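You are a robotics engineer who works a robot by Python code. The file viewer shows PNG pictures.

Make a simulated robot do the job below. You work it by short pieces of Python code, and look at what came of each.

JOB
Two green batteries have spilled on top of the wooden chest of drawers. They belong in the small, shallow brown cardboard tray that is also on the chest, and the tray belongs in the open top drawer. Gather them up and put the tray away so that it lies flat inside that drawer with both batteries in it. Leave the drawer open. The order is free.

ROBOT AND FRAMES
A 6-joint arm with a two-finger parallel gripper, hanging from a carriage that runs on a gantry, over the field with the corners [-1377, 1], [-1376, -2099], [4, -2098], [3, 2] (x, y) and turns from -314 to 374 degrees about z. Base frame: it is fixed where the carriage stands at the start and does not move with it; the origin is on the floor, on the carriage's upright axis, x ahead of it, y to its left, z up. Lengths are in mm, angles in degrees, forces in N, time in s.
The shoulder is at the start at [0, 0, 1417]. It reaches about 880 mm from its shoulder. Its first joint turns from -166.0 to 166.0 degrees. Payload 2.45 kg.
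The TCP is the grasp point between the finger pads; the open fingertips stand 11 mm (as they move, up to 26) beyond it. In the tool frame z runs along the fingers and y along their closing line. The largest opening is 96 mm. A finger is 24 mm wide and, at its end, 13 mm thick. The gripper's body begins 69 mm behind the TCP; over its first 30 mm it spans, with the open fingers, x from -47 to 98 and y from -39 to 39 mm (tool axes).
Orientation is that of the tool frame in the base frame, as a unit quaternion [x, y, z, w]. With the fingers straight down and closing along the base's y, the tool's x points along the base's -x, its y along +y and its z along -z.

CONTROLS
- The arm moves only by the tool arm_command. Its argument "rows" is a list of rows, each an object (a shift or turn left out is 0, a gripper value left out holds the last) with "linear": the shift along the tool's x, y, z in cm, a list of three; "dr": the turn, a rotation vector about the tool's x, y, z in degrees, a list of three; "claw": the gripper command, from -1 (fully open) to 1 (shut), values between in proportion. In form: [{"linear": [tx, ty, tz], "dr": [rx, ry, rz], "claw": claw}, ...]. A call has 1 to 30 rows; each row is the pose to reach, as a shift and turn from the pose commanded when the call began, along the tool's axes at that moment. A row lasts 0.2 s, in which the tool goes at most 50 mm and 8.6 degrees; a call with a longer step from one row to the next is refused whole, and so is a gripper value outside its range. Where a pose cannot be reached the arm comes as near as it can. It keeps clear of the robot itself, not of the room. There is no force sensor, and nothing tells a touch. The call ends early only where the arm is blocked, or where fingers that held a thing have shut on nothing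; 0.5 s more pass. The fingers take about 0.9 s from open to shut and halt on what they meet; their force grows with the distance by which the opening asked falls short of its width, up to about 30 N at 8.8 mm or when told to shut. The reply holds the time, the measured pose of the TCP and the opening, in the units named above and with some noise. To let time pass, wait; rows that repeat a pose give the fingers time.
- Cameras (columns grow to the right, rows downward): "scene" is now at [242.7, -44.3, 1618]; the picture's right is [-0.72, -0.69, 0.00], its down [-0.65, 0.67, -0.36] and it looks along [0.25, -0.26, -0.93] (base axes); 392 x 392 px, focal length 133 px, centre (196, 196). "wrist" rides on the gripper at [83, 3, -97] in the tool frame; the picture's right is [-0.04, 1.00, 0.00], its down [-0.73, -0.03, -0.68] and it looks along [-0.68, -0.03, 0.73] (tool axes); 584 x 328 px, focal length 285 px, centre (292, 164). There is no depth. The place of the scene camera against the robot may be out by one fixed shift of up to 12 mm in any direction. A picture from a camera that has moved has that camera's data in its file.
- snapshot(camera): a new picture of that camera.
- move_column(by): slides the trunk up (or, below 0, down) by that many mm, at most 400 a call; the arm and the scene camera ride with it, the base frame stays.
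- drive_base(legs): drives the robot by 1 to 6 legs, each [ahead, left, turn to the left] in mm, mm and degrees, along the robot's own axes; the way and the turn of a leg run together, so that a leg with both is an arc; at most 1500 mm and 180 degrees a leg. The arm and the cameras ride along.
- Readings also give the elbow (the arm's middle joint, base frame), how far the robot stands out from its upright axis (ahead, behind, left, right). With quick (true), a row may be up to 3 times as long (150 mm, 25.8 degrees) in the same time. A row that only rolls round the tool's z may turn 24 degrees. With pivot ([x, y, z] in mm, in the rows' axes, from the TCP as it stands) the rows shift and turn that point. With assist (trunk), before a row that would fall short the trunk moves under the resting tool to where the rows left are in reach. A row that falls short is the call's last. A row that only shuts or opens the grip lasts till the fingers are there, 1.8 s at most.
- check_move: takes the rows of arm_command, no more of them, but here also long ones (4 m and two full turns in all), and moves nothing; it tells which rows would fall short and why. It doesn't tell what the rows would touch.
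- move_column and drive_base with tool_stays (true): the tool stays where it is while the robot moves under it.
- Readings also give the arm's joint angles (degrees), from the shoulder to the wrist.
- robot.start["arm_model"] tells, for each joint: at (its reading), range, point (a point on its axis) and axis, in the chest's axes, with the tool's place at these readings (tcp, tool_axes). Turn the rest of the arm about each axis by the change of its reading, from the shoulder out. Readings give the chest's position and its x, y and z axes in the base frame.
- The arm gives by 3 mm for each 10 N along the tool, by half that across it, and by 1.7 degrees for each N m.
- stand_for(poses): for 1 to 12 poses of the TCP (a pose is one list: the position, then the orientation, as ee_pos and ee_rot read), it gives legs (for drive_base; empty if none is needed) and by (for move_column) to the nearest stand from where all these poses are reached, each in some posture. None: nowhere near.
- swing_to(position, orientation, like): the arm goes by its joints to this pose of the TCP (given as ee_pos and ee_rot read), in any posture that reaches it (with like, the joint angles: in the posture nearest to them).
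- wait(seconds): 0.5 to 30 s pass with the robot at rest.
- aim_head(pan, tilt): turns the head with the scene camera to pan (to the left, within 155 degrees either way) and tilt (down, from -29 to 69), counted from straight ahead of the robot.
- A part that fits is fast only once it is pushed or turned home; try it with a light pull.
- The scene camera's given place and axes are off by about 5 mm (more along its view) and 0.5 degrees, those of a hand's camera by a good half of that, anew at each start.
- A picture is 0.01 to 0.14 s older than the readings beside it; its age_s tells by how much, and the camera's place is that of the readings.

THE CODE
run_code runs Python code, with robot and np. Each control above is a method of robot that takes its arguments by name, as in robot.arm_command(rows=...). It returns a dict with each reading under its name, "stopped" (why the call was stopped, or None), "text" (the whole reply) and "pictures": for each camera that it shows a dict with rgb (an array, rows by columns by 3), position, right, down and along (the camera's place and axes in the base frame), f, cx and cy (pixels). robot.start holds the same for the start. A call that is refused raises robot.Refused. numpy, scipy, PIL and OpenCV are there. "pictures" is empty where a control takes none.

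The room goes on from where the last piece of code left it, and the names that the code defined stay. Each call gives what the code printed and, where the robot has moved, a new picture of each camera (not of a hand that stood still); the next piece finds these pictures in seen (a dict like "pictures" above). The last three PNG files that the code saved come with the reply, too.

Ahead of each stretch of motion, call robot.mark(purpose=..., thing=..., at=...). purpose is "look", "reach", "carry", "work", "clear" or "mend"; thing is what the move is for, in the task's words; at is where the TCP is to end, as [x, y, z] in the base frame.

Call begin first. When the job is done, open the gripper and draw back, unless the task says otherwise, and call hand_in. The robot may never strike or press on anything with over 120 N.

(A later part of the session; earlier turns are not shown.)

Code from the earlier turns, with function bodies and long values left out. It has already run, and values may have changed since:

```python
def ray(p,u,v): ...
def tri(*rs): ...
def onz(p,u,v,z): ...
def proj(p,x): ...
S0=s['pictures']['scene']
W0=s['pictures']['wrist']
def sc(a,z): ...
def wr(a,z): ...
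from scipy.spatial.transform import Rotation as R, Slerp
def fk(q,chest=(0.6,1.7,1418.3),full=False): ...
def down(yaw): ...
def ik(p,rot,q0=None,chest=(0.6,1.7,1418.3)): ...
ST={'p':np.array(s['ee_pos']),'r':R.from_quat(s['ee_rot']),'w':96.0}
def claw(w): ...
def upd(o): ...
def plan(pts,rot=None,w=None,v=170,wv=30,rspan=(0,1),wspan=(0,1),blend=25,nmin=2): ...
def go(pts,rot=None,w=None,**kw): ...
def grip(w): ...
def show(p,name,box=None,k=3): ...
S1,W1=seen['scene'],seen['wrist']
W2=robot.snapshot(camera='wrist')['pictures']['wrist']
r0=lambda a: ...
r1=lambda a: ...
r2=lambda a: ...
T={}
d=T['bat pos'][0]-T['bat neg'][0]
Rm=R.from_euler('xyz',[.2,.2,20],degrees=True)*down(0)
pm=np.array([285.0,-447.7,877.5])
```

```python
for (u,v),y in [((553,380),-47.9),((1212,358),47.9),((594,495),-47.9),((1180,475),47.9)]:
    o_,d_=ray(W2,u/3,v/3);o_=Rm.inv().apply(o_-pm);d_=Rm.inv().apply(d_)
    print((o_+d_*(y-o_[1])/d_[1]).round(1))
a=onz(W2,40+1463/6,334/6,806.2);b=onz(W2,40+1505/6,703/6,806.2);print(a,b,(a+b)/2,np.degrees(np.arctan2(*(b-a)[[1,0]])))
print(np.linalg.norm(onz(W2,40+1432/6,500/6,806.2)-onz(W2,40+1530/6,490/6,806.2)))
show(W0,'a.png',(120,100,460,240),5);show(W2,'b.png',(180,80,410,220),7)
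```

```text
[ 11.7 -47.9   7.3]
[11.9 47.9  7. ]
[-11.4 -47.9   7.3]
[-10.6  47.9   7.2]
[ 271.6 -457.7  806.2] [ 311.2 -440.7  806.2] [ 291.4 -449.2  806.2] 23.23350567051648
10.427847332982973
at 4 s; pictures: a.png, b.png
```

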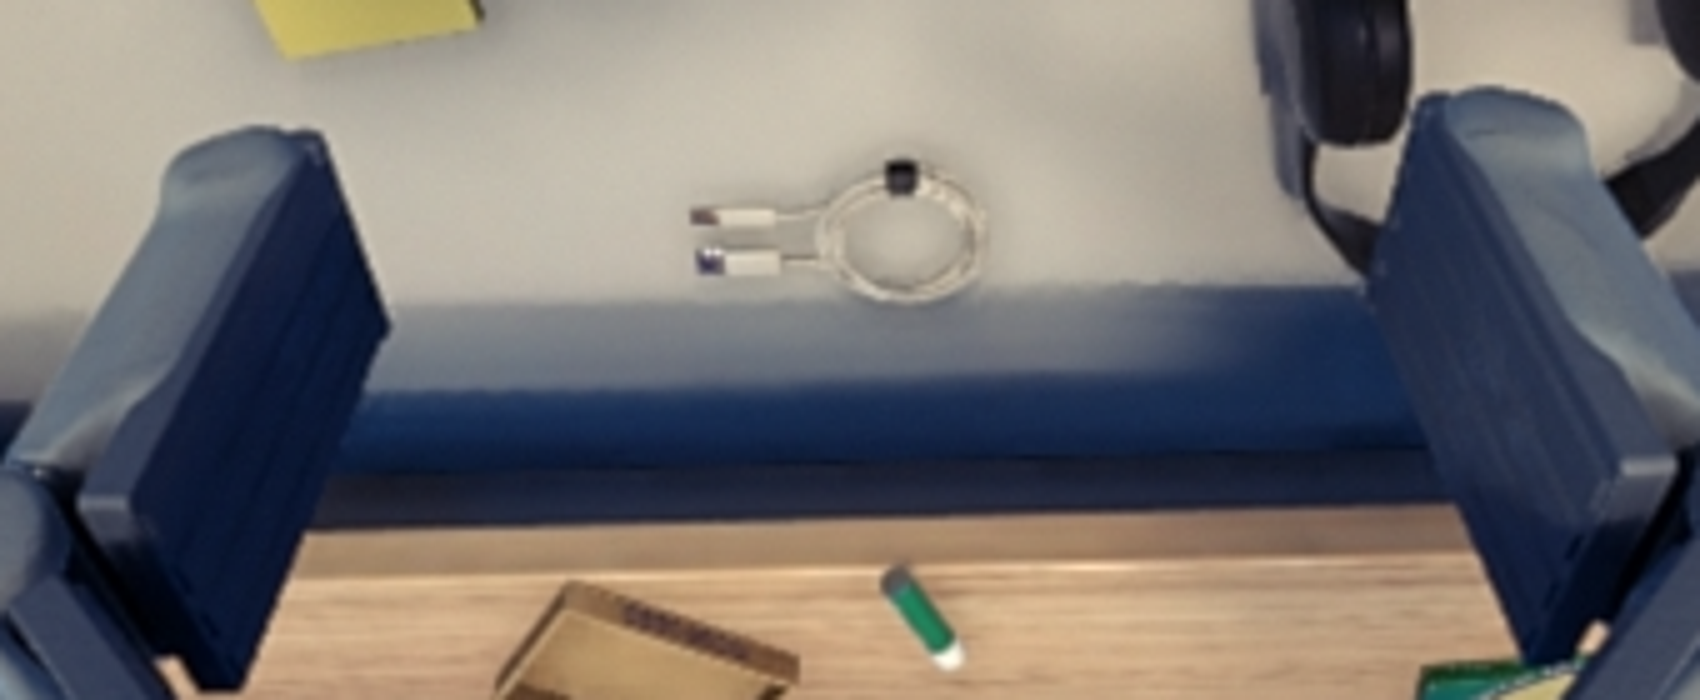

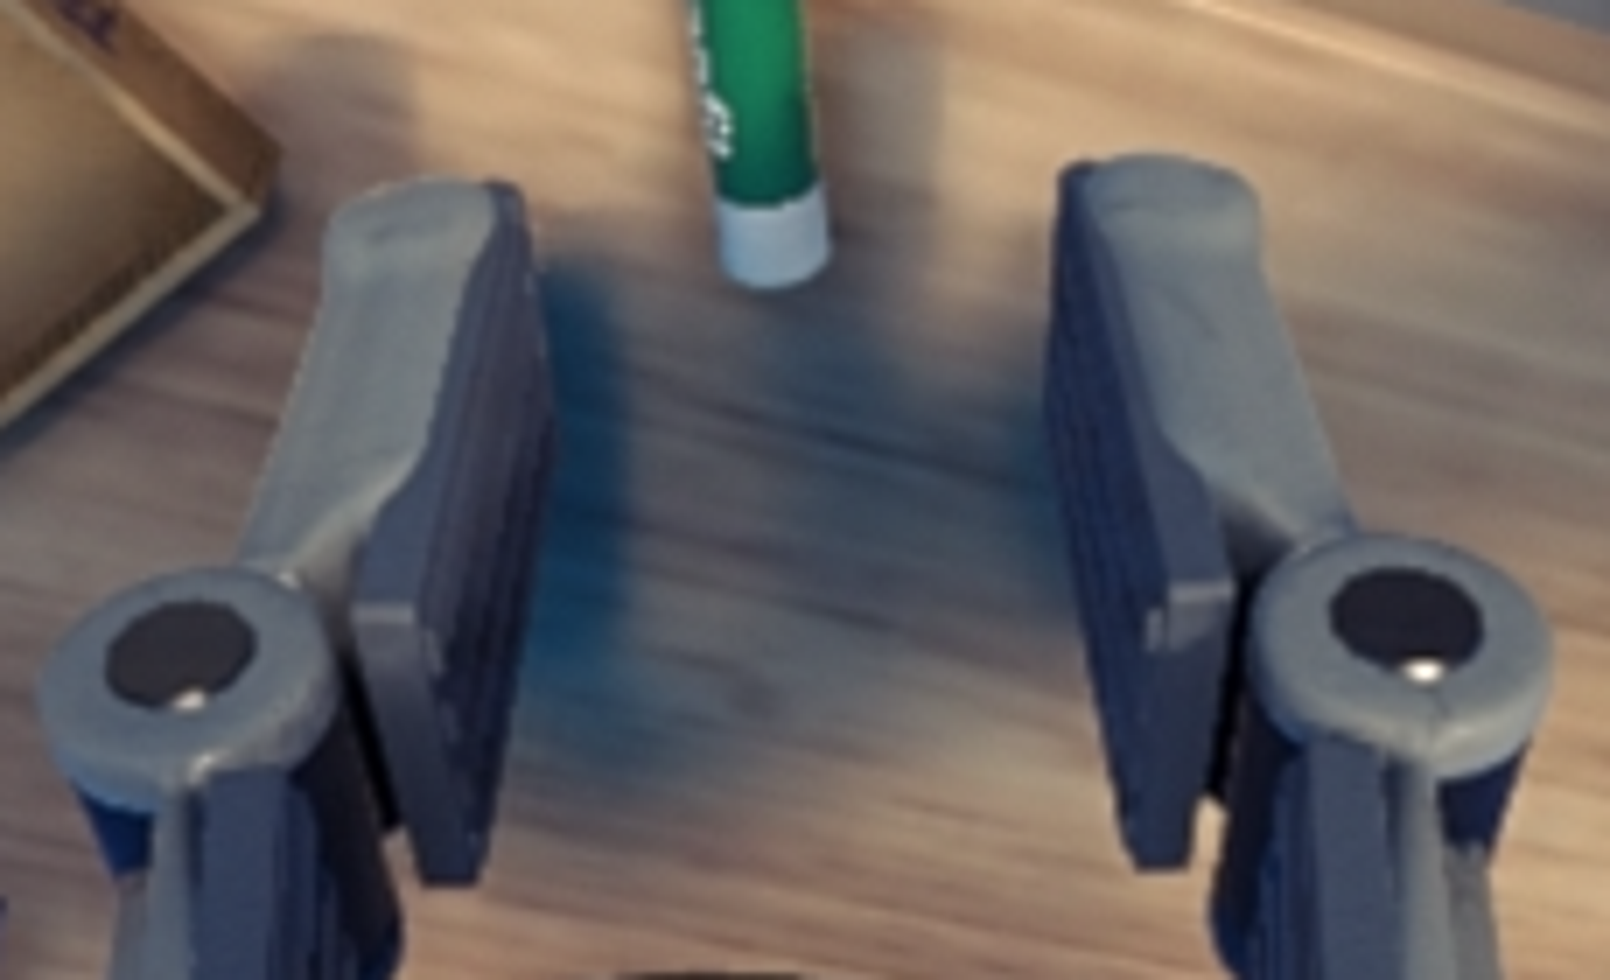

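```python
ST['p']=np.array([285.0,-448.0,877.5])
robot.mark(purpose='reach',thing='near green battery',at=[292,-449,826])
o=go([(292,-449,850),(292,-449,826)],down(23),30,v=90,rspan=(0,.6),wspan=(0,.5))
W3=o['pictures']['wrist'];show(W3,'a.png',(180,60,410,220),6)
```

```text
4 rows None pos [292.0, -450.7, 825.4] rpy [-0.1  0.1 23.1] w 30.4 q [57.2, 34.5, 0.0, 61.0, -0.1, -95.4, -80.1] chest [-0.3, -0.3, 1327.7] t 5.3
Traceback (most recent call last):
  File "code10", line 5, in <module>
    W3=o['pictures']['wrist'];show(W3,'a.png',(180,60,410,220),6)
       ~~~~~~~~~~~~~^^^^^^^^^
KeyError: 'wrist'
at 5 s; pictures: scene, wrist
```

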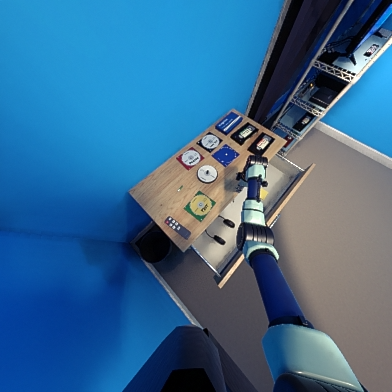

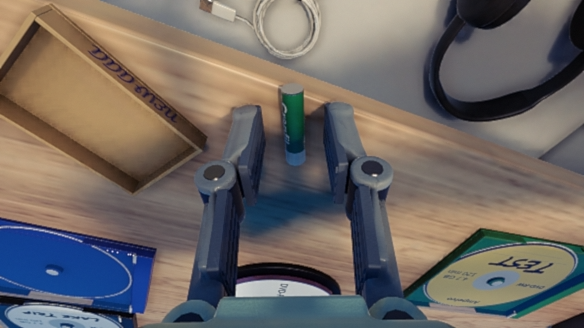

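```python
W3=seen['wrist']
print(tri(r2((1463,334)),ray(W3,292,88.5),r0((893,190))),tri(r2((745,922)),ray(W3,133,194)),tri(r2((1080,608)),ray(W3,207,136)))
o=grip(0)
W4=robot.snapshot(camera='wrist')['pictures']['wrist'];show(W4,'a.png',(180,60,410,220),6)
```

```text
(array([ 271.1, -458.1,  807.5]), [0.3, 0.5, 0.2]) (array([ 367.5, -523.1,  811.1]), [0.8, 0.8]) (array([ 318.6, -490.3,  798.5]), [0.3, 0.3])
None pos [291.9, -450.8, 825.3] rpy [-0.1  0.1 23.1] w 9.7 q [57.2, 34.5, 0.0, 61.0, -0.1, -95.3, -80.1] chest [-0.3, -0.3, 1327.7] t 6.0
at 6 s; pictures: scene, wrist, a.png
```

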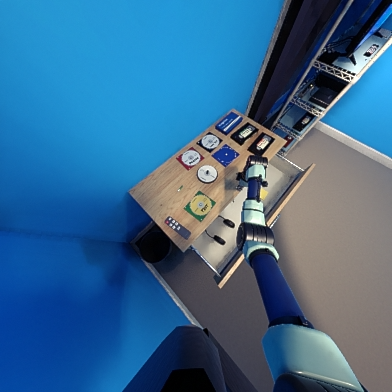

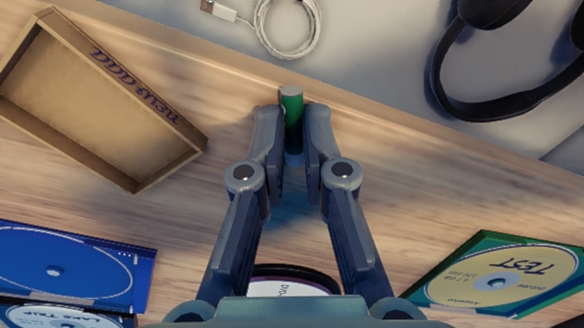

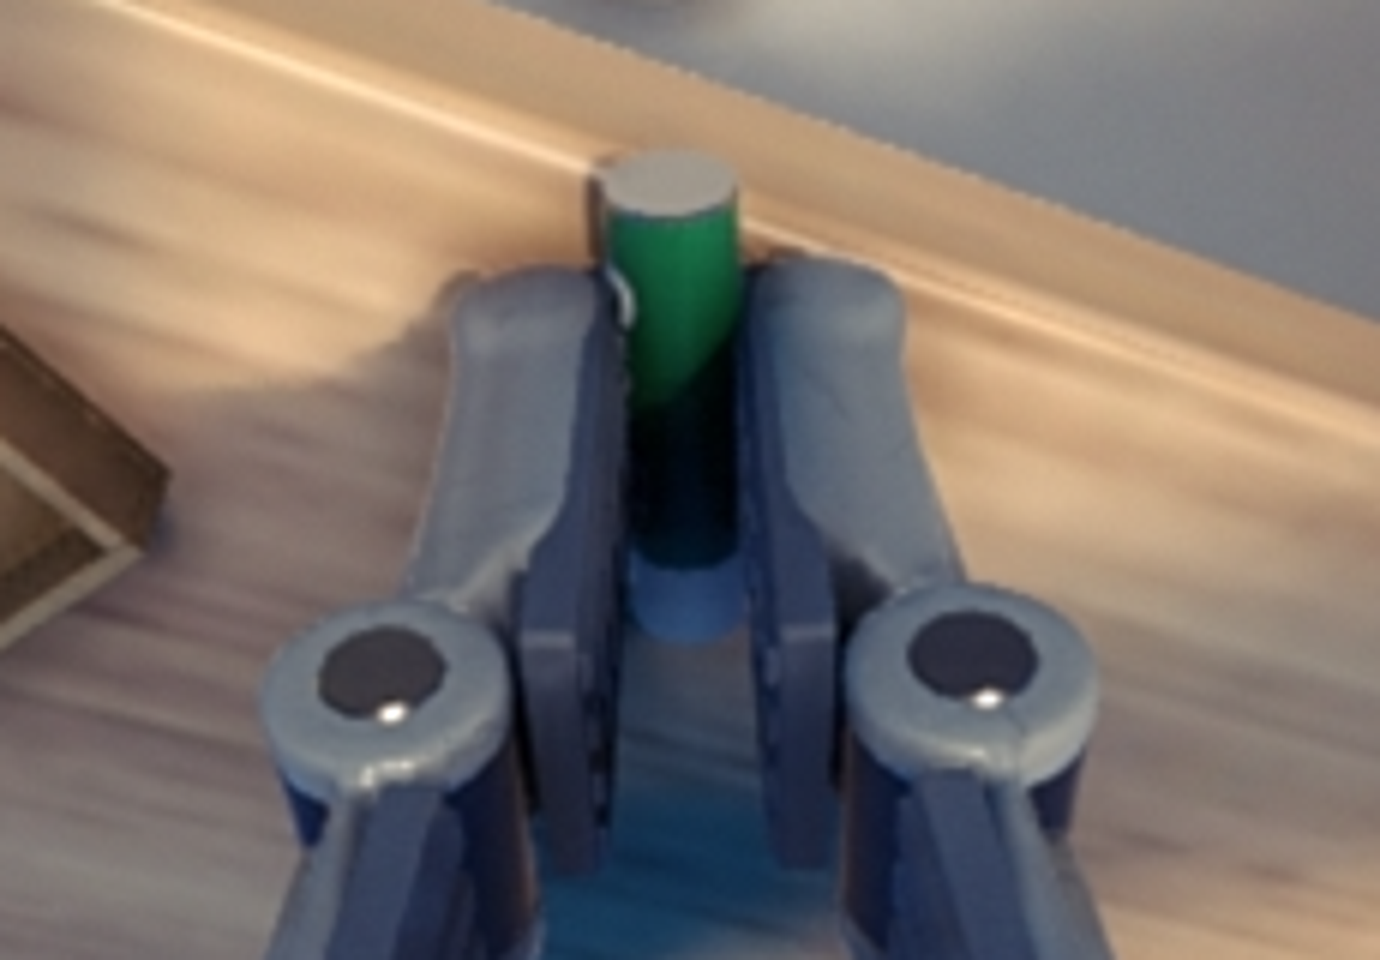

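```python
ST['p']=np.array([292.0,-450.5,825.5])
TC=np.array([321.0,-539.7]);U=np.array([np.cos(np.radians(56.6)),np.sin(np.radians(56.6))])
p1=TC-13.5*U
robot.mark(purpose='carry',thing='near green battery',at=[*p1,828.5])
o=go([(292,-450.5,866),(*p1,866),(*p1,845)],down(-33.4),v=130,rspan=(.08,.92))
W5=robot.snapshot(camera='wrist')['pictures']['wrist'];show(W5,'a.png',(170,20,450,200),6)
```

```text
10 rows None pos [306.7, -534.7, 864.8] rpy [ -0.3   0.2 -21.4] w 9.7 q [60.0, 60.1, 0.0, 18.5, -0.2, -78.5, -38.6] chest [-0.3, -0.4, 1327.7] t 8.1
at 8 s; pictures: scene, wrist, a.png
```

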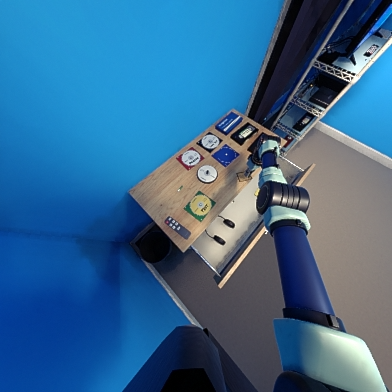

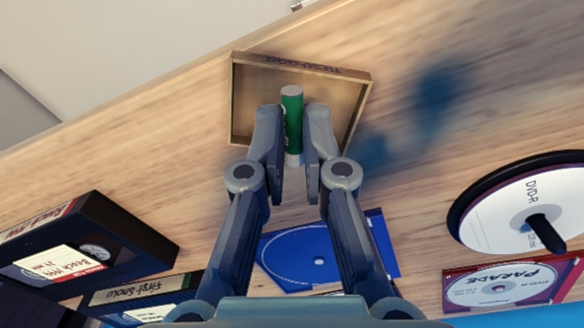

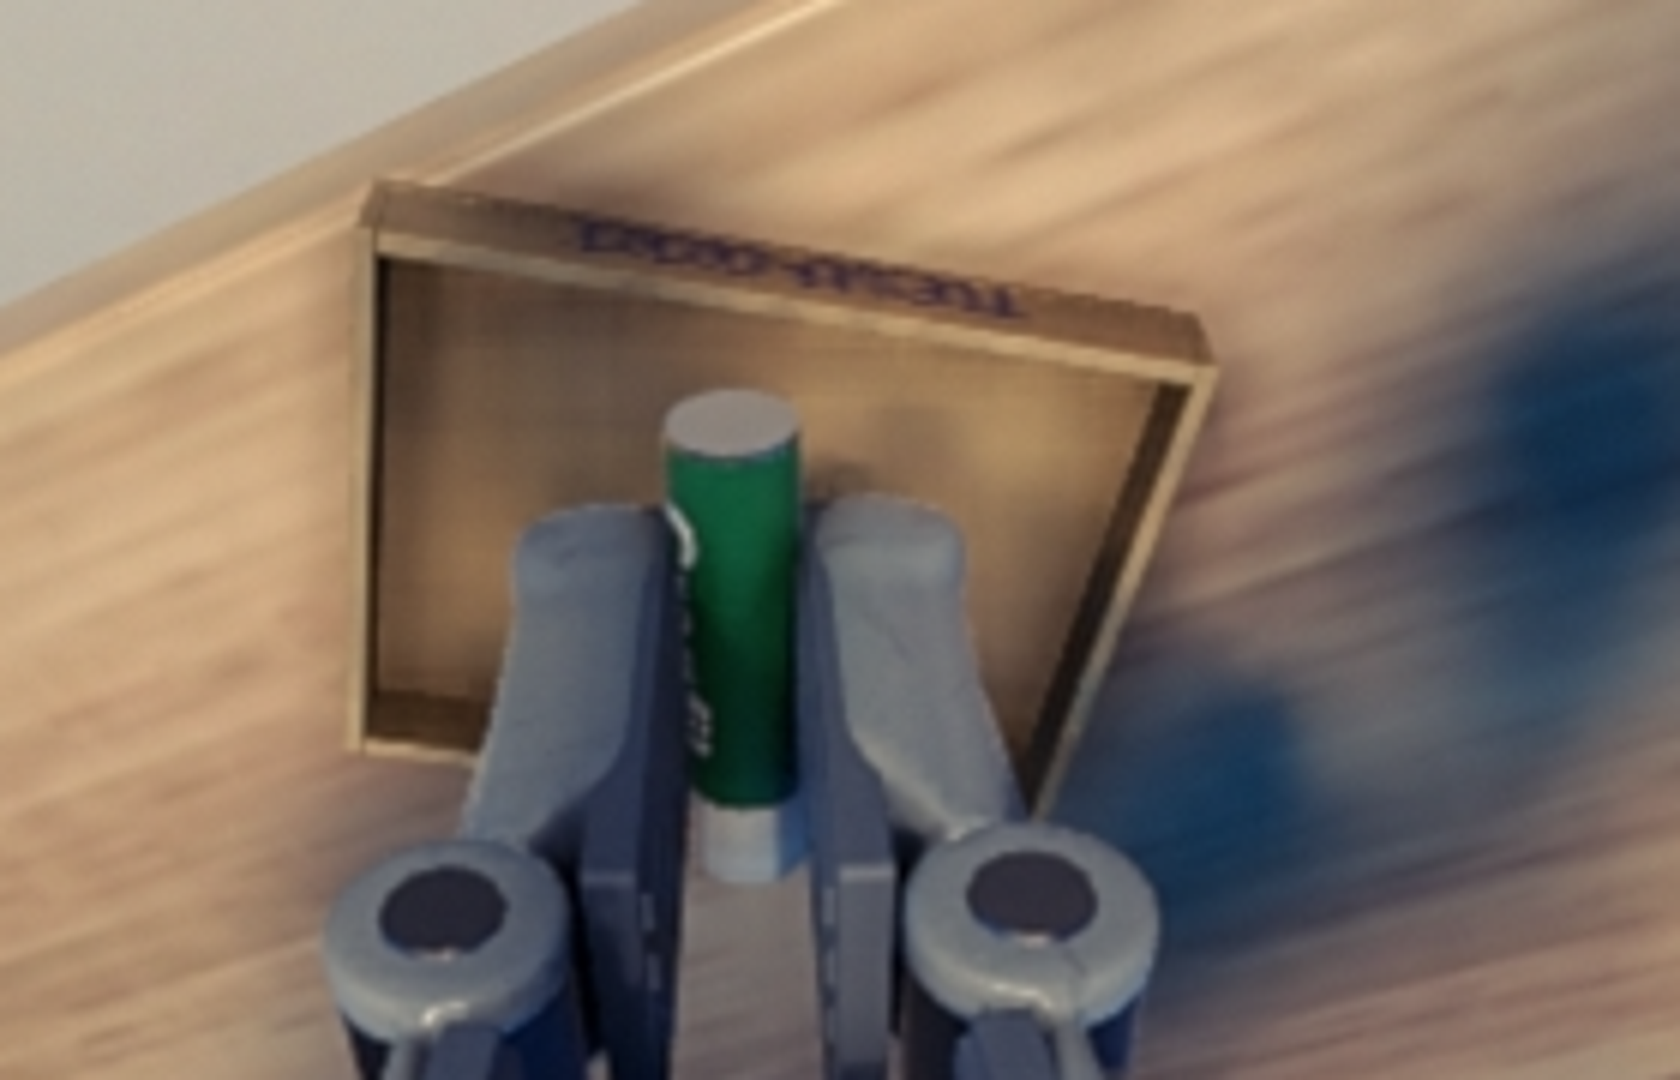

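```python
print(o['text'])
for dy in(-70,-100):
  print(dy)
  for p,y,dz in [((313,-551,866),-33,-90),((313,-551,828),-33,-90),((420,-390,885),-55,-90),((530,-215,885),-80,-90),((530,-215,826),-80,-90),((321,-540,880),-123,-90),((160,-480,860),-90,-90),((160,-480,740),-90,-90),((160,-480,680),-90,-90),((160,-480,630),-90,-90),((160,-480,630),-90,-150)]:
    print(p,y,dz,ik(np.array(p),down(y),chest=(0,dy,1418+dz)))
```

```text
t: 8.1
ee_pos: [306.7, -534.7, 864.8]
ee_rot: [0.186, 0.983, -0.002, -0.002]
gripper_width: 9.7
joint angles: [60.0, 60.1, 0.0, 18.5, -0.2, -78.5, -38.6]
elbow: [160.8, -283.5, 1182.9]
out of reach, approached as far as the arm can: row 8 (row 8: the arm is stretched; short by 19.0 mm and 7.0 degrees)
joints allow a turn about the tool's z of: [210.0, -130.0]
trunk travel left (down, up): [-361.0, 241.0]
robot x, y, heading: [5.3, -4.1, 0.1]
stands out: [359.0, 94.0, 95.0, 585.0]
chest position: [-0.3, -0.4, 1327.7]
chest axes: [[1.0, 0.0, 0.0], [0.0, 1.0, -0.0001], [0.0, 0.0001, 1.0]]
head pan, tilt: [-46.0, 68.8]
-70
(313, -551, 866) -33 -90 (array([ 56.9,  42.9,   0. ,  52.8,  -0. , -95.7, -23.9]), 0.0)
(313, -551, 828) -33 -90 (array([ 56.9,  43.9,   0. ,  43.9,   0. , -87.7, -23.9]), 0.0)
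(420, -390, 885) -55 -90 (array([  37.3,   33.6,    0. ,   73.2,    0. , -106.8,   17.7]), 0.0)
(530, -215, 885) -80 -90 (array([  15.3,   37.7,    0. ,   65.9,    0. , -103.6,   64.7]), 0.0)
(530, -215, 826) -80 -90 (array([ 15.3,  37.4,   0. ,  55.4,   0. , -92.8,  64.7]), 0.0)
(321, -540, 880) -123 -90 (array([ 55.7,  41.8,   0. ,  57.4,  -0. , -99.3,  67.3]), 0.0)
(160, -480, 860) -90 -90 (array([  68.7,   18. ,    0. ,   93.7,    0. , -111.8,   21.3]), 0.0)
(160, -480, 740) -90 -90 (array([ 68.7,  16.6,   0. ,  73.1,   0. , -89.8,  21.3]), 0.0)
(160, -480, 680) -90 -90 (array([ 68.7,  19.5,   0. ,  57.3,  -0. , -76.8,  21.3]), 0.0)
(160, -480, 630) -90 -90 (array([ 68.7,  26.1,   0. ,  35.9,   0. , -62. ,  21.3]), 0.0)
(160, -480, 630) -90 -150 (array([ 68.7,  18.8,   0. ,  60.4,   0. , -79.2,  21.3]), 0.0)
-100
(313, -551, 866) -33 -90 (array([  55.2,   37.3,    0. ,   63.1,    0. , -100.4,  -22.2]), 0.0)
(313, -551, 828) -33 -90 (array([ 55.2,  37.3,   0. ,  56. ,   0. , -93.3, -22.2]), 0.0)
(420, -390, 885) -55 -90 (array([  34.6,   30.5,    0. ,   78.6,    0. , -109.1,   20.4]), 0.0)
(530, -215, 885) -80 -90 (array([  12.2,   36.3,    0. ,   68.4,    0. , -104.7,   67.8]), 0.0)
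(530, -215, 826) -80 -90 (array([ 12.2,  35.8,   0. ,  58.3,  -0. , -94.1,  67.8]), 0.0)
(321, -540, 880) -123 -90 (array([  53.9,   36.7,    0. ,   66.9,    0. , -103.5,   69.1]), 0.0)
(160, -480, 860) -90 -90 (array([  67.2,   13.7,    0. ,  100. ,    0. , -113.7,   22.8]), 0.0)
(160, -480, 740) -90 -90 (array([ 67.2,  11.7,   0. ,  80.1,   0. , -91.7,  22.8]), 0.0)
(160, -480, 680) -90 -90 (array([ 67.2,  13.8,   0. ,  65.6,   0. , -79.5,  22.8]), 0.0)
(160, -480, 630) -90 -90 (array([ 67.2,  18.5,   0. ,  48.6,   0. , -67. ,  22.8]), 0.0)
(160, -480, 630) -90 -150 (array([ 67.2,  13.3,   0. ,  68.3,  -0. , -81.6,  22.8]), 0.0)
at 8 s; pictures: none, as the robot has not moved
```

```python
robot.mark(purpose='carry',thing='near green battery',at=[*p1,828.5])
o=robot.drive_base(legs=[[0,-80,0]],tool_stays=True);upd(o);print(o['text'])
ST['p']=np.array(o['ee_pos']);ST['r']=R.from_quat(o['ee_rot'])
_go=go
def go(pts,rot=None,w=None,**kw):
    t=robot.check_move(rows=plan(pts,rot,w,**kw)[0])['text']
    assert 'every row is in reach' in t,t
    return _go(pts,rot,w,**kw)
r5=lambda a:ray(W5,170+a[0]/6,20+a[1]/6)
for k,a in {'A':(358,225),'B':(1217,368),'D':(347,753)}.items(): print(k,onz(W5,170+a[0]/6,20+a[1]/6,811),T[k+' top'][0])
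if o['stopped'] is None:
    o=go([(*p1,860),(*p1,843)],down(-33.4),v=80,rspan=(0,.8))
    W6=robot.snapshot(camera='wrist')['pictures']['wrist'];show(W6,'a.png',(170,20,450,200),6)
```

```text
None pos [306.5, -537.1, 864.7] rpy [ -0.3   0.2 -21.4] w 9.7 q [55.9, 37.1, 0.0, 63.4, -0.2, -100.6, -34.5] chest [0.5, -83.1, 1326.1] t 10.3
t: 10.3
ee_pos: [306.5, -537.1, 864.7]
ee_rot: [0.186, 0.983, -0.002, -0.002]
gripper_width: 9.7
joint angles: [55.9, 37.1, 0.0, 63.4, -0.2, -100.6, -34.5]
elbow: [135.3, -284.0, 1065.6]
trunk travel left (down, up): [-361.0, 241.0]
robot x, y, heading: [0.3, -77.2, -0.0]
stands out: [360.0, 96.0, 97.0, 506.0]
chest position: [0.5, -83.1, 1326.1]
chest axes: [[1.0, 0.0, 0.0], [0.0, 1.0, -0.0001], [0.0, 0.0001, 1.0]]
head pan, tilt: [-46.0, 68.8]
A [ 274.1 -556.2  811. ] [ 273.4 -556.   812. ]
B [ 318.1 -489.3  811. ] [ 317.6 -489.8  811.3]
D [ 325.3 -589.8  811. ] [ 325.  -589.6  810.2]
2 rows None pos [315.3, -549.8, 843.5] rpy [ -0.1  -0.1 -33.4] w 9.7 q [56.0, 40.5, 0.0, 53.3, -0.1, -93.7, -22.7] chest [0.6, -82.6, 1326.1] t 11.1
at 11 s; pictures: scene, wrist, a.png
```

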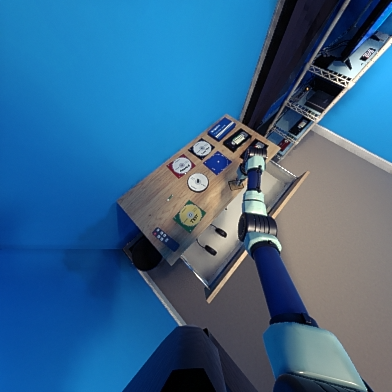

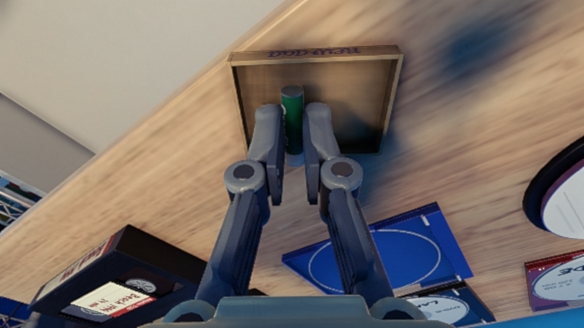

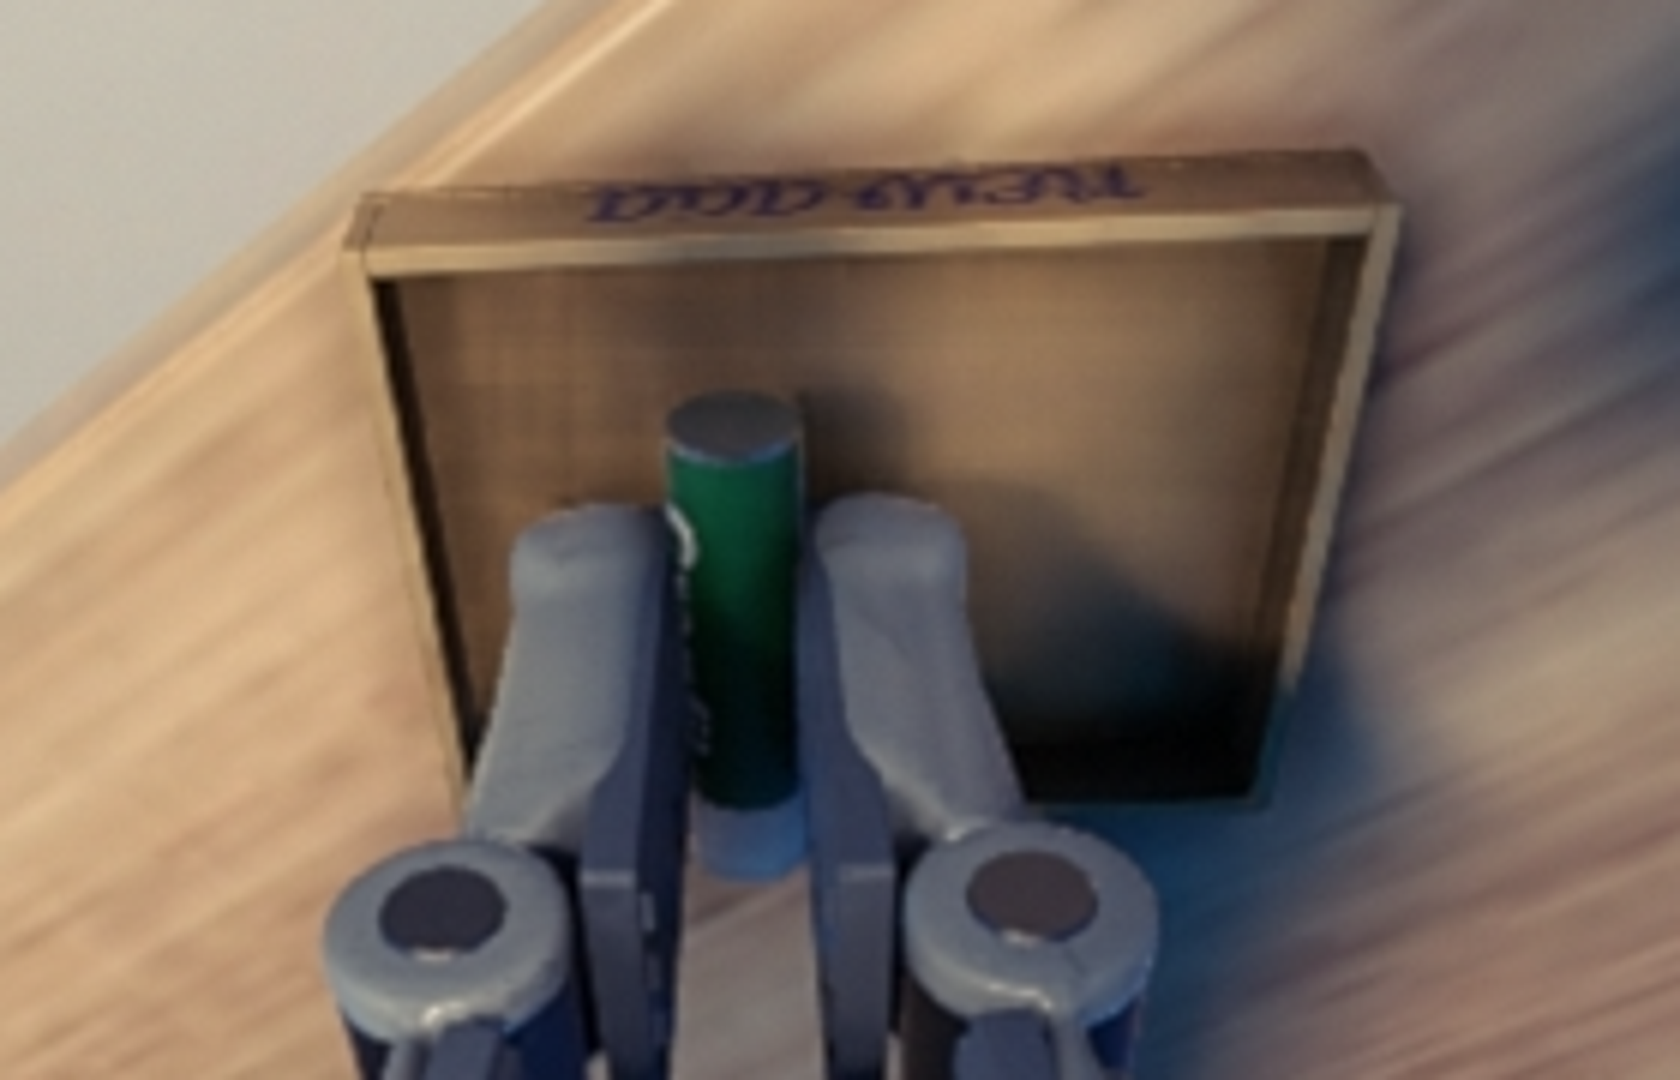

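```python
pm=np.array(o['ee_pos']);Rm=R.from_quat(o['ee_rot'])
for k,a in {'A':(340,250),'B':(1403,203),'C':(1270,810),'Ain':(372,280),'Bin':(1368,235),'Cin':(1253,795)}.items():
    x=onz(W6,170+a[0]/6,20+a[1]/6,811);print(k,x,Rm.inv().apply(x-pm).round(1))
for k,a,dz in [('neg',(735,425),19),('pos',(750,860),19),('fl',(510,560),19),('fr',(967,545),19)]:
    x=onz(W6,170+a[0]/6,20+a[1]/6,pm[2]-dz);print(k,x,Rm.inv().apply(x-pm).round(1))
# floor height: inner corner D in W5 (rim and floor)
top=onz(W5,170+363/6,20+738/6,811)
for z in (801,802,803,804,805): print(z,top,onz(W5,170+378/6,20+690/6,z), onz(W5,170+1217/6,20+368/6,811),onz(W5,170+1197/6,20+314/6,z))
```

```text
A [ 274.6 -558.   811. ] [ 29.6 -29.2  32.5]
B [ 318.7 -489.7  811. ] [30.3 52.1 32.4]
C [ 370.2 -522.7  811. ] [-30.9  52.9  32.5]
Ain [ 277.8 -557.7  811. ] [ 27.1 -27.2  32.5]
Bin [ 319.6 -492.8  811. ] [27.8 50.  32.4]
Cin [ 367.4 -523.3  811. ] [-28.9  50.8  32.5]
neg [ 298.5 -537.5  824.5] [20.8  1.1 18.9]
pos [ 335.4 -562.   824.5] [-23.4   0.9  19.1]
fl [ 297.8 -558.9  824.5] [  9.7 -17.2  19. ]
fr [ 317.6 -528.6  824.5] [ 9.8 19.  19. ]
801 [ 324.1 -586.9  811. ] [ 324.9 -587.3  801. ] [ 318.1 -489.3  811. ] [ 317.5 -489.   801. ]
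802 [ 324.1 -586.9  811. ] [ 324.3 -586.7  802. ] [ 318.1 -489.3  811. ] [ 316.9 -489.1  802. ]
803 [ 324.1 -586.9  811. ] [ 323.7 -586.2  803. ] [ 318.1 -489.3  811. ] [ 316.4 -489.2  803. ]
804 [ 324.1 -586.9  811. ] [ 323.1 -585.6  804. ] [ 318.1 -489.3  811. ] [ 315.9 -489.3  804. ]
805 [ 324.1 -586.9  811. ] [ 322.5 -585.1  805. ] [ 318.1 -489.3  811. ] [ 315.3 -489.3  805. ]
at 11 s; pictures: none, as the robot has not moved
```

```python
ST['p']=pm.copy();ST['r']=down(-33.4)
tgt=pm+Rm.apply([0.5,-3.2,0]);tgt[2]=828
o=go([tgt],v=35)
robot.mark(purpose='clear',thing='near green battery',at=[tgt[0],tgt[1],880])
o=grip(17)
W7=robot.snapshot(camera='wrist')['pictures']['wrist'];show(W7,'a.png',(170,20,450,200),6)
print(onz(W2,1252/3,888/3,806))
```

```text
4 rows None pos [311.6, -551.0, 828.7] rpy [ -0.1  -0.  -33.4] w 9.7 q [56.4, 41.0, 0.0, 49.6, -0.1, -90.5, -23.1] chest [0.5, -82.8, 1326.1] t 12.1
None pos [311.6, -550.9, 828.7] rpy [ -0.1  -0.1 -33.4] w 16.8 q [56.4, 40.9, 0.0, 49.6, -0.1, -90.5, -23.1] chest [0.5, -82.7, 1326.1] t 12.7
[ 537.4 -184.3  806. ]
at 13 s; pictures: scene, wrist, a.png
```

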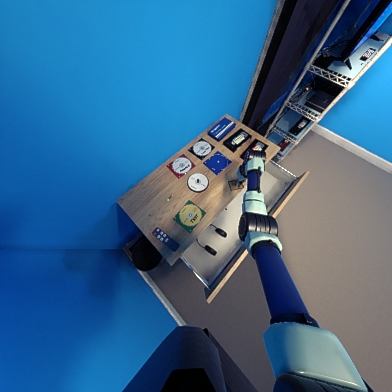

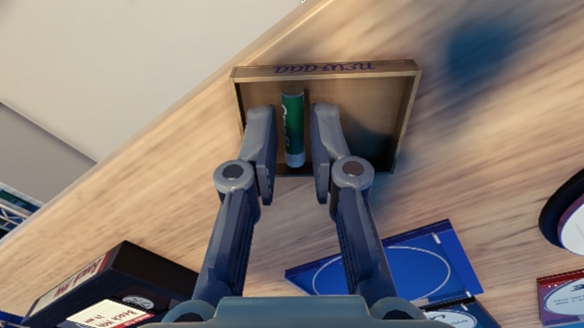

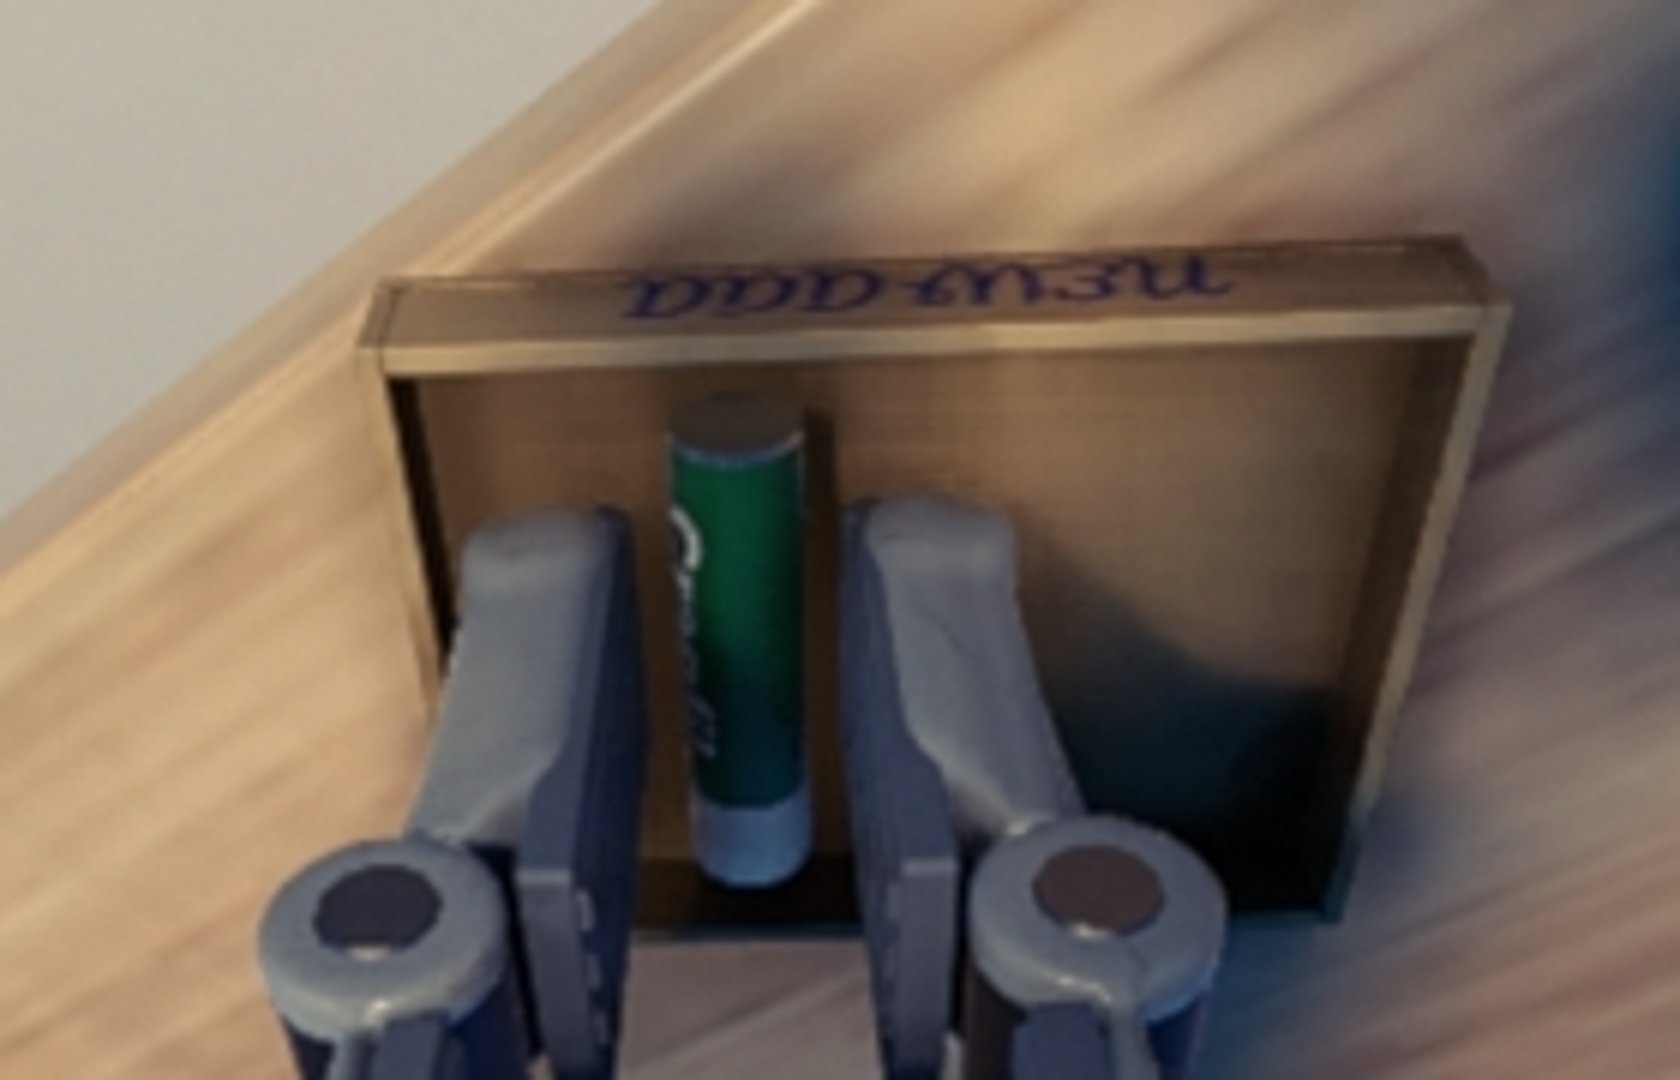

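```python
robot.mark(purpose='reach',thing='far green battery',at=[540,-206,826])
p=ST['p']
o=go([(p[0],p[1],886),(400,-380,890),(540,-206,884),(540,-206,862)],down(-82),32,v=220,rspan=(.18,.9),wspan=(.25,.6),blend=30)
W8=robot.snapshot(camera='wrist')['pictures']['wrist'];show(W8,'a.png',(170,20,450,200),6)
```

```text
15 rows None pos [537.5, -205.4, 862.6] rpy [  0.2   0.3 -82. ] w 31.5 q [13.1, 38.0, 0.0, 61.6, 0.4, -99.6, 68.9] chest [0.4, -82.7, 1326.1] t 16.1
at 16 s; pictures: scene, wrist, a.png
```

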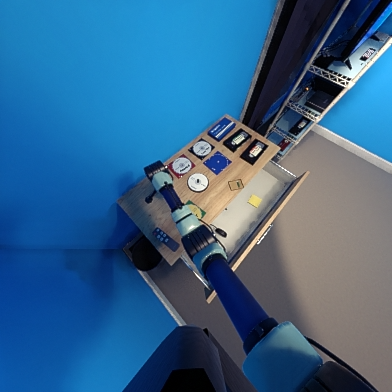

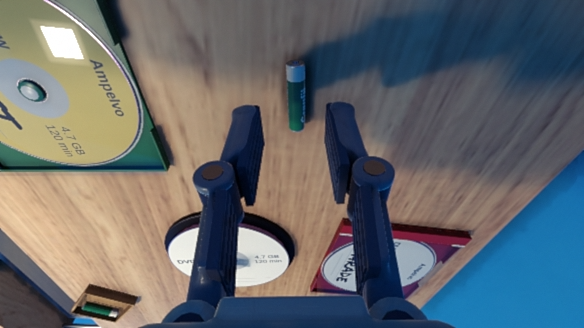

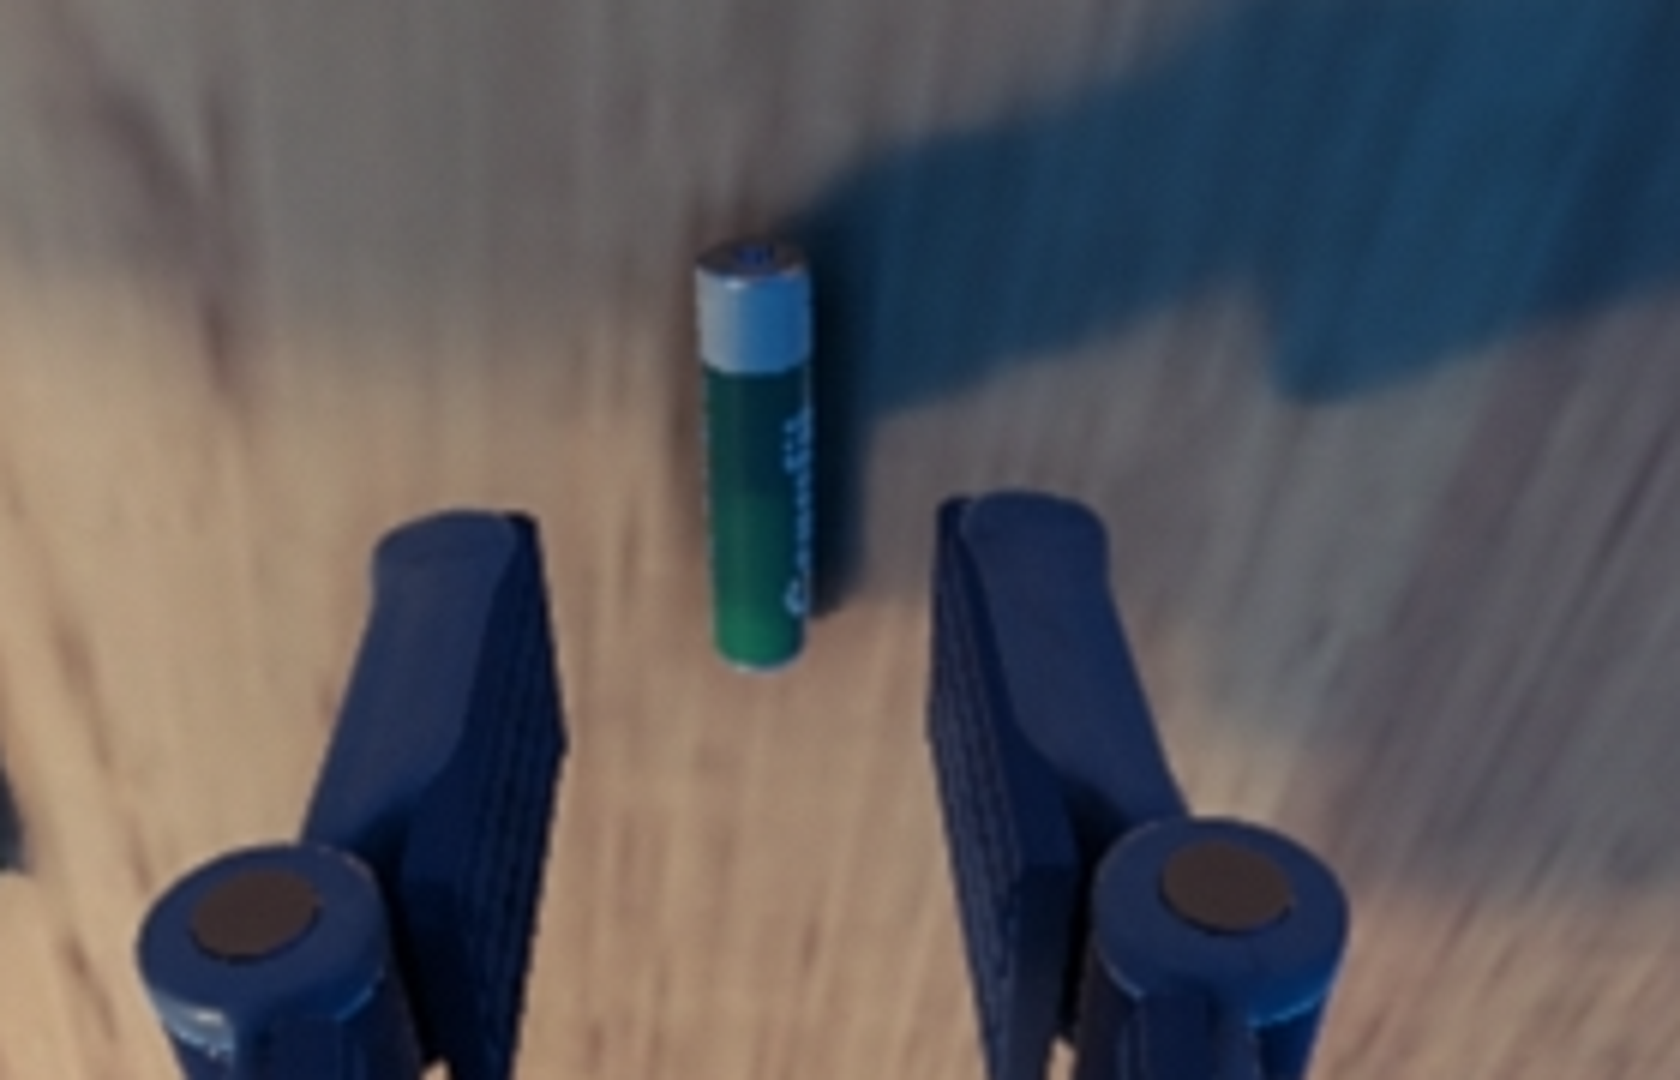

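```python
S8=seen['scene']
pm=np.array(o['ee_pos']);Rm=R.from_quat(o['ee_rot'])
a=onz(W8,170+753/6,20+260/6,806.2);b=onz(W8,170+760/6,20+650/6,806.2)
yaw=np.degrees(np.arctan2(*(b-a)[[1,0]]));c=(a+b)/2;print(a,b,c,yaw,np.linalg.norm(b-a))
assert abs(yaw+82)<8 and np.linalg.norm(c[:2]-pm[:2])<10
ST['p']=pm.copy()
g=c-down(yaw).apply([-.5,.9,0])
robot.mark(purpose='reach',thing='far green battery',at=[g[0],g[1],825.5])
o=go([(g[0],g[1],842),(g[0],g[1],825.5)],down(yaw),v=70,rspan=(0,.6))
o=grip(0)
W9=robot.snapshot(camera='wrist')['pictures']['wrist'];show(W9,'a.png',(170,20,450,200),6)
```

```text
[ 537.4 -190.9  806.2] [ 543.  -234.5  806.2] [ 540.2 -212.7  806.2] -82.68098062440954 43.95816192699599
4 rows None pos [540.0, -212.8, 825.9] rpy [  0.    0.3 -82.4] w 31.5 q [13.7, 38.9, 0.0, 53.0, 0.4, -91.9, 68.7] chest [0.5, -82.7, 1326.2] t 17.2
None pos [540.0, -213.1, 825.7] rpy [  0.1   0.2 -82.5] w 10.2 q [13.7, 38.9, 0.0, 52.9, 0.2, -91.8, 68.8] chest [0.5, -82.8, 1326.1] t 18.0
at 18 s; pictures: scene, wrist, a.png
```

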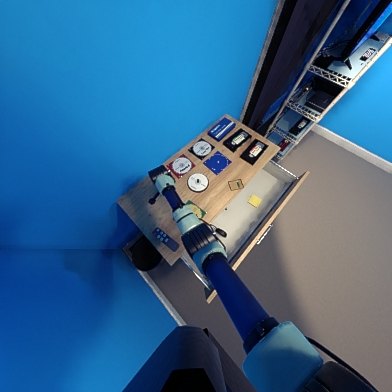

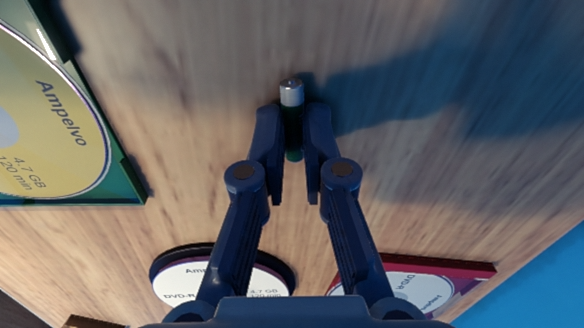

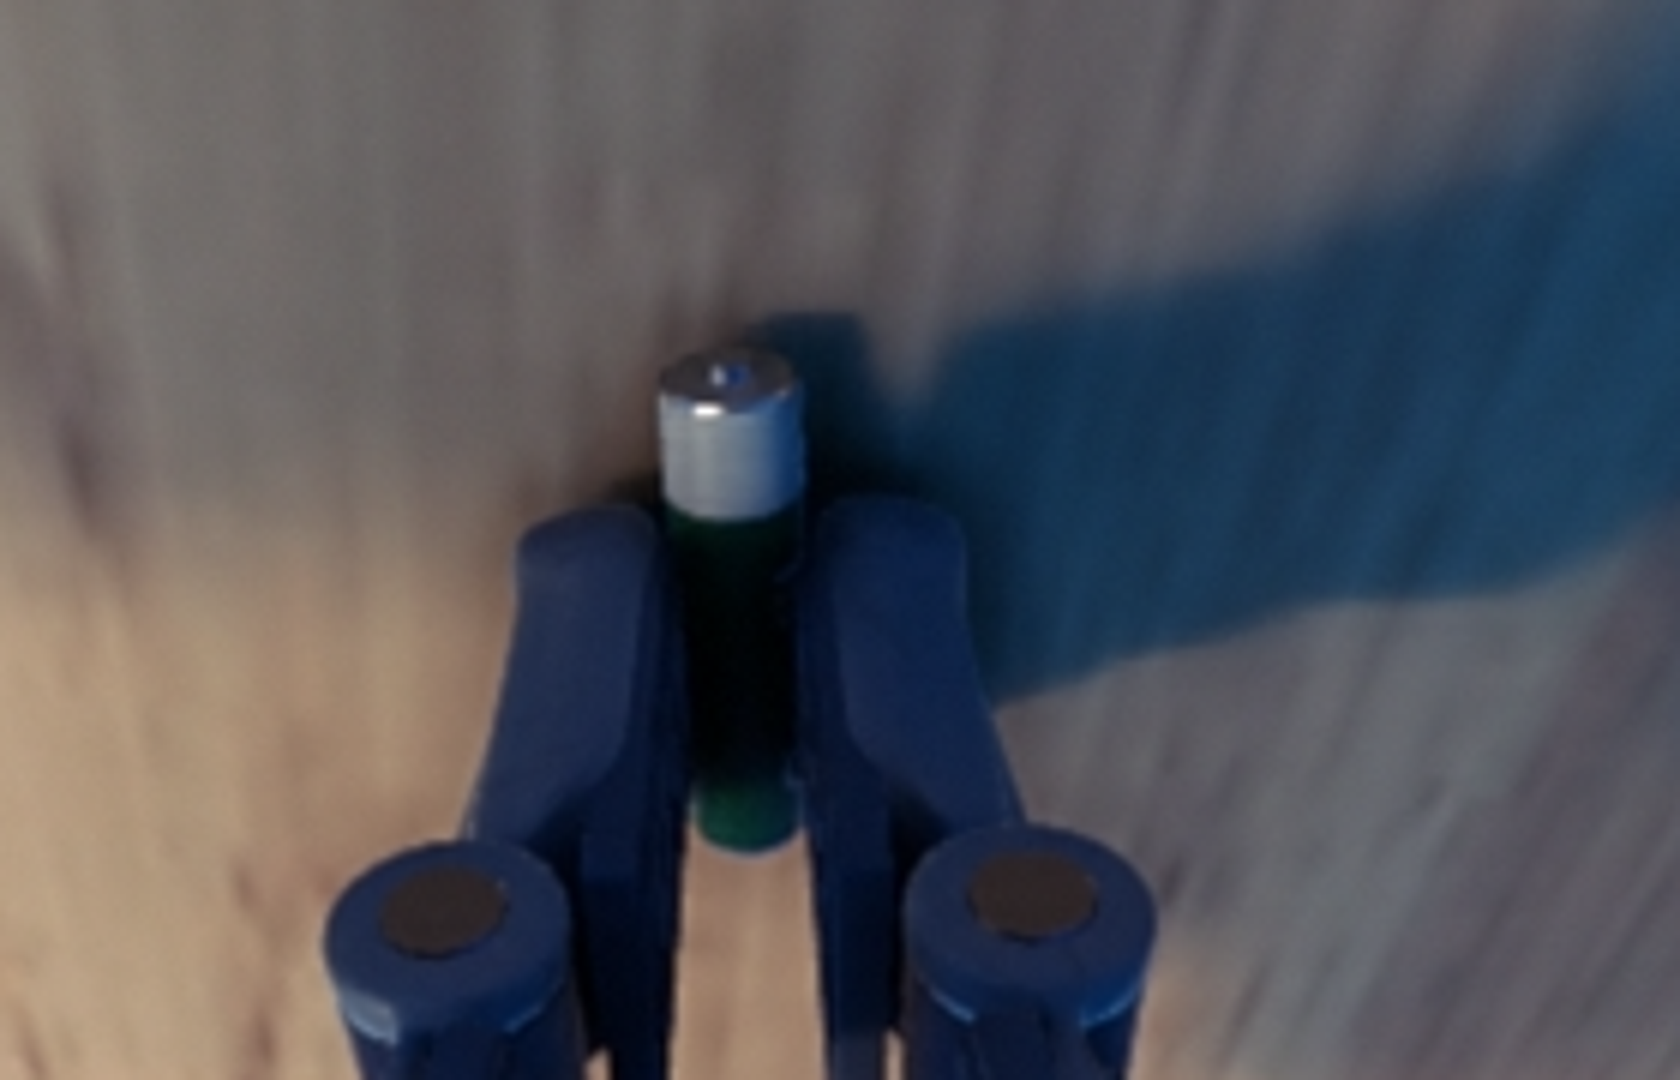

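```python
p=ST['p'];p2=np.array([329.3,-528.7])
robot.mark(purpose='carry',thing='far green battery',at=[*p2,828.5])
o=go([(p[0],p[1],884),(400,-380,890),(*p2,880),(*p2,844)],down(-33.4),v=210,rspan=(.15,.85),blend=30)
W10=robot.snapshot(camera='wrist')['pictures']['wrist'];show(W10,'a.png',(150,20,430,200),6)
```

```text
t: 20.0
ee_pos: [427.4, -345.0, 891.0]
ee_rot: [0.491, 0.871, 0.002, 0.002]
gripper_width: 0.0
joint angles: [31.9, 29.3, 0.0, 81.9, 0.2, -111.0, 27.0]
elbow: [173.6, -188.7, 1036.1]
joints allow a turn about the tool's z of: [140.0, -200.0]
trunk travel left (down, up): [-361.0, 241.0]
robot x, y, heading: [0.3, -76.9, -0.0]
stands out: [478.0, 95.0, 95.0, 317.0]
chest position: [0.6, -82.6, 1326.1]
chest axes: [[1.0, 0.0, 0.0001], [0.0, 1.0, 0.0001], [-0.0001, -0.0001, 1.0]]
head pan, tilt: [-46.0, 68.8]
stopped in row 8: the held thing left the tool; the commanded pose is now the measured one
15 rows stopped in row 8: the held thing left the tool; the commanded pose is now the measured one pos [427.4, -345.0, 891.0] rpy [  0.3  -0.1 -58.8] w 0.0 q [31.9, 29.3, 0.0, 81.9, 0.2, -111.0, 27.0] chest [0.6, -82.6, 1326.1] t 20.0
at 20 s; pictures: scene, wrist, a.png
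```

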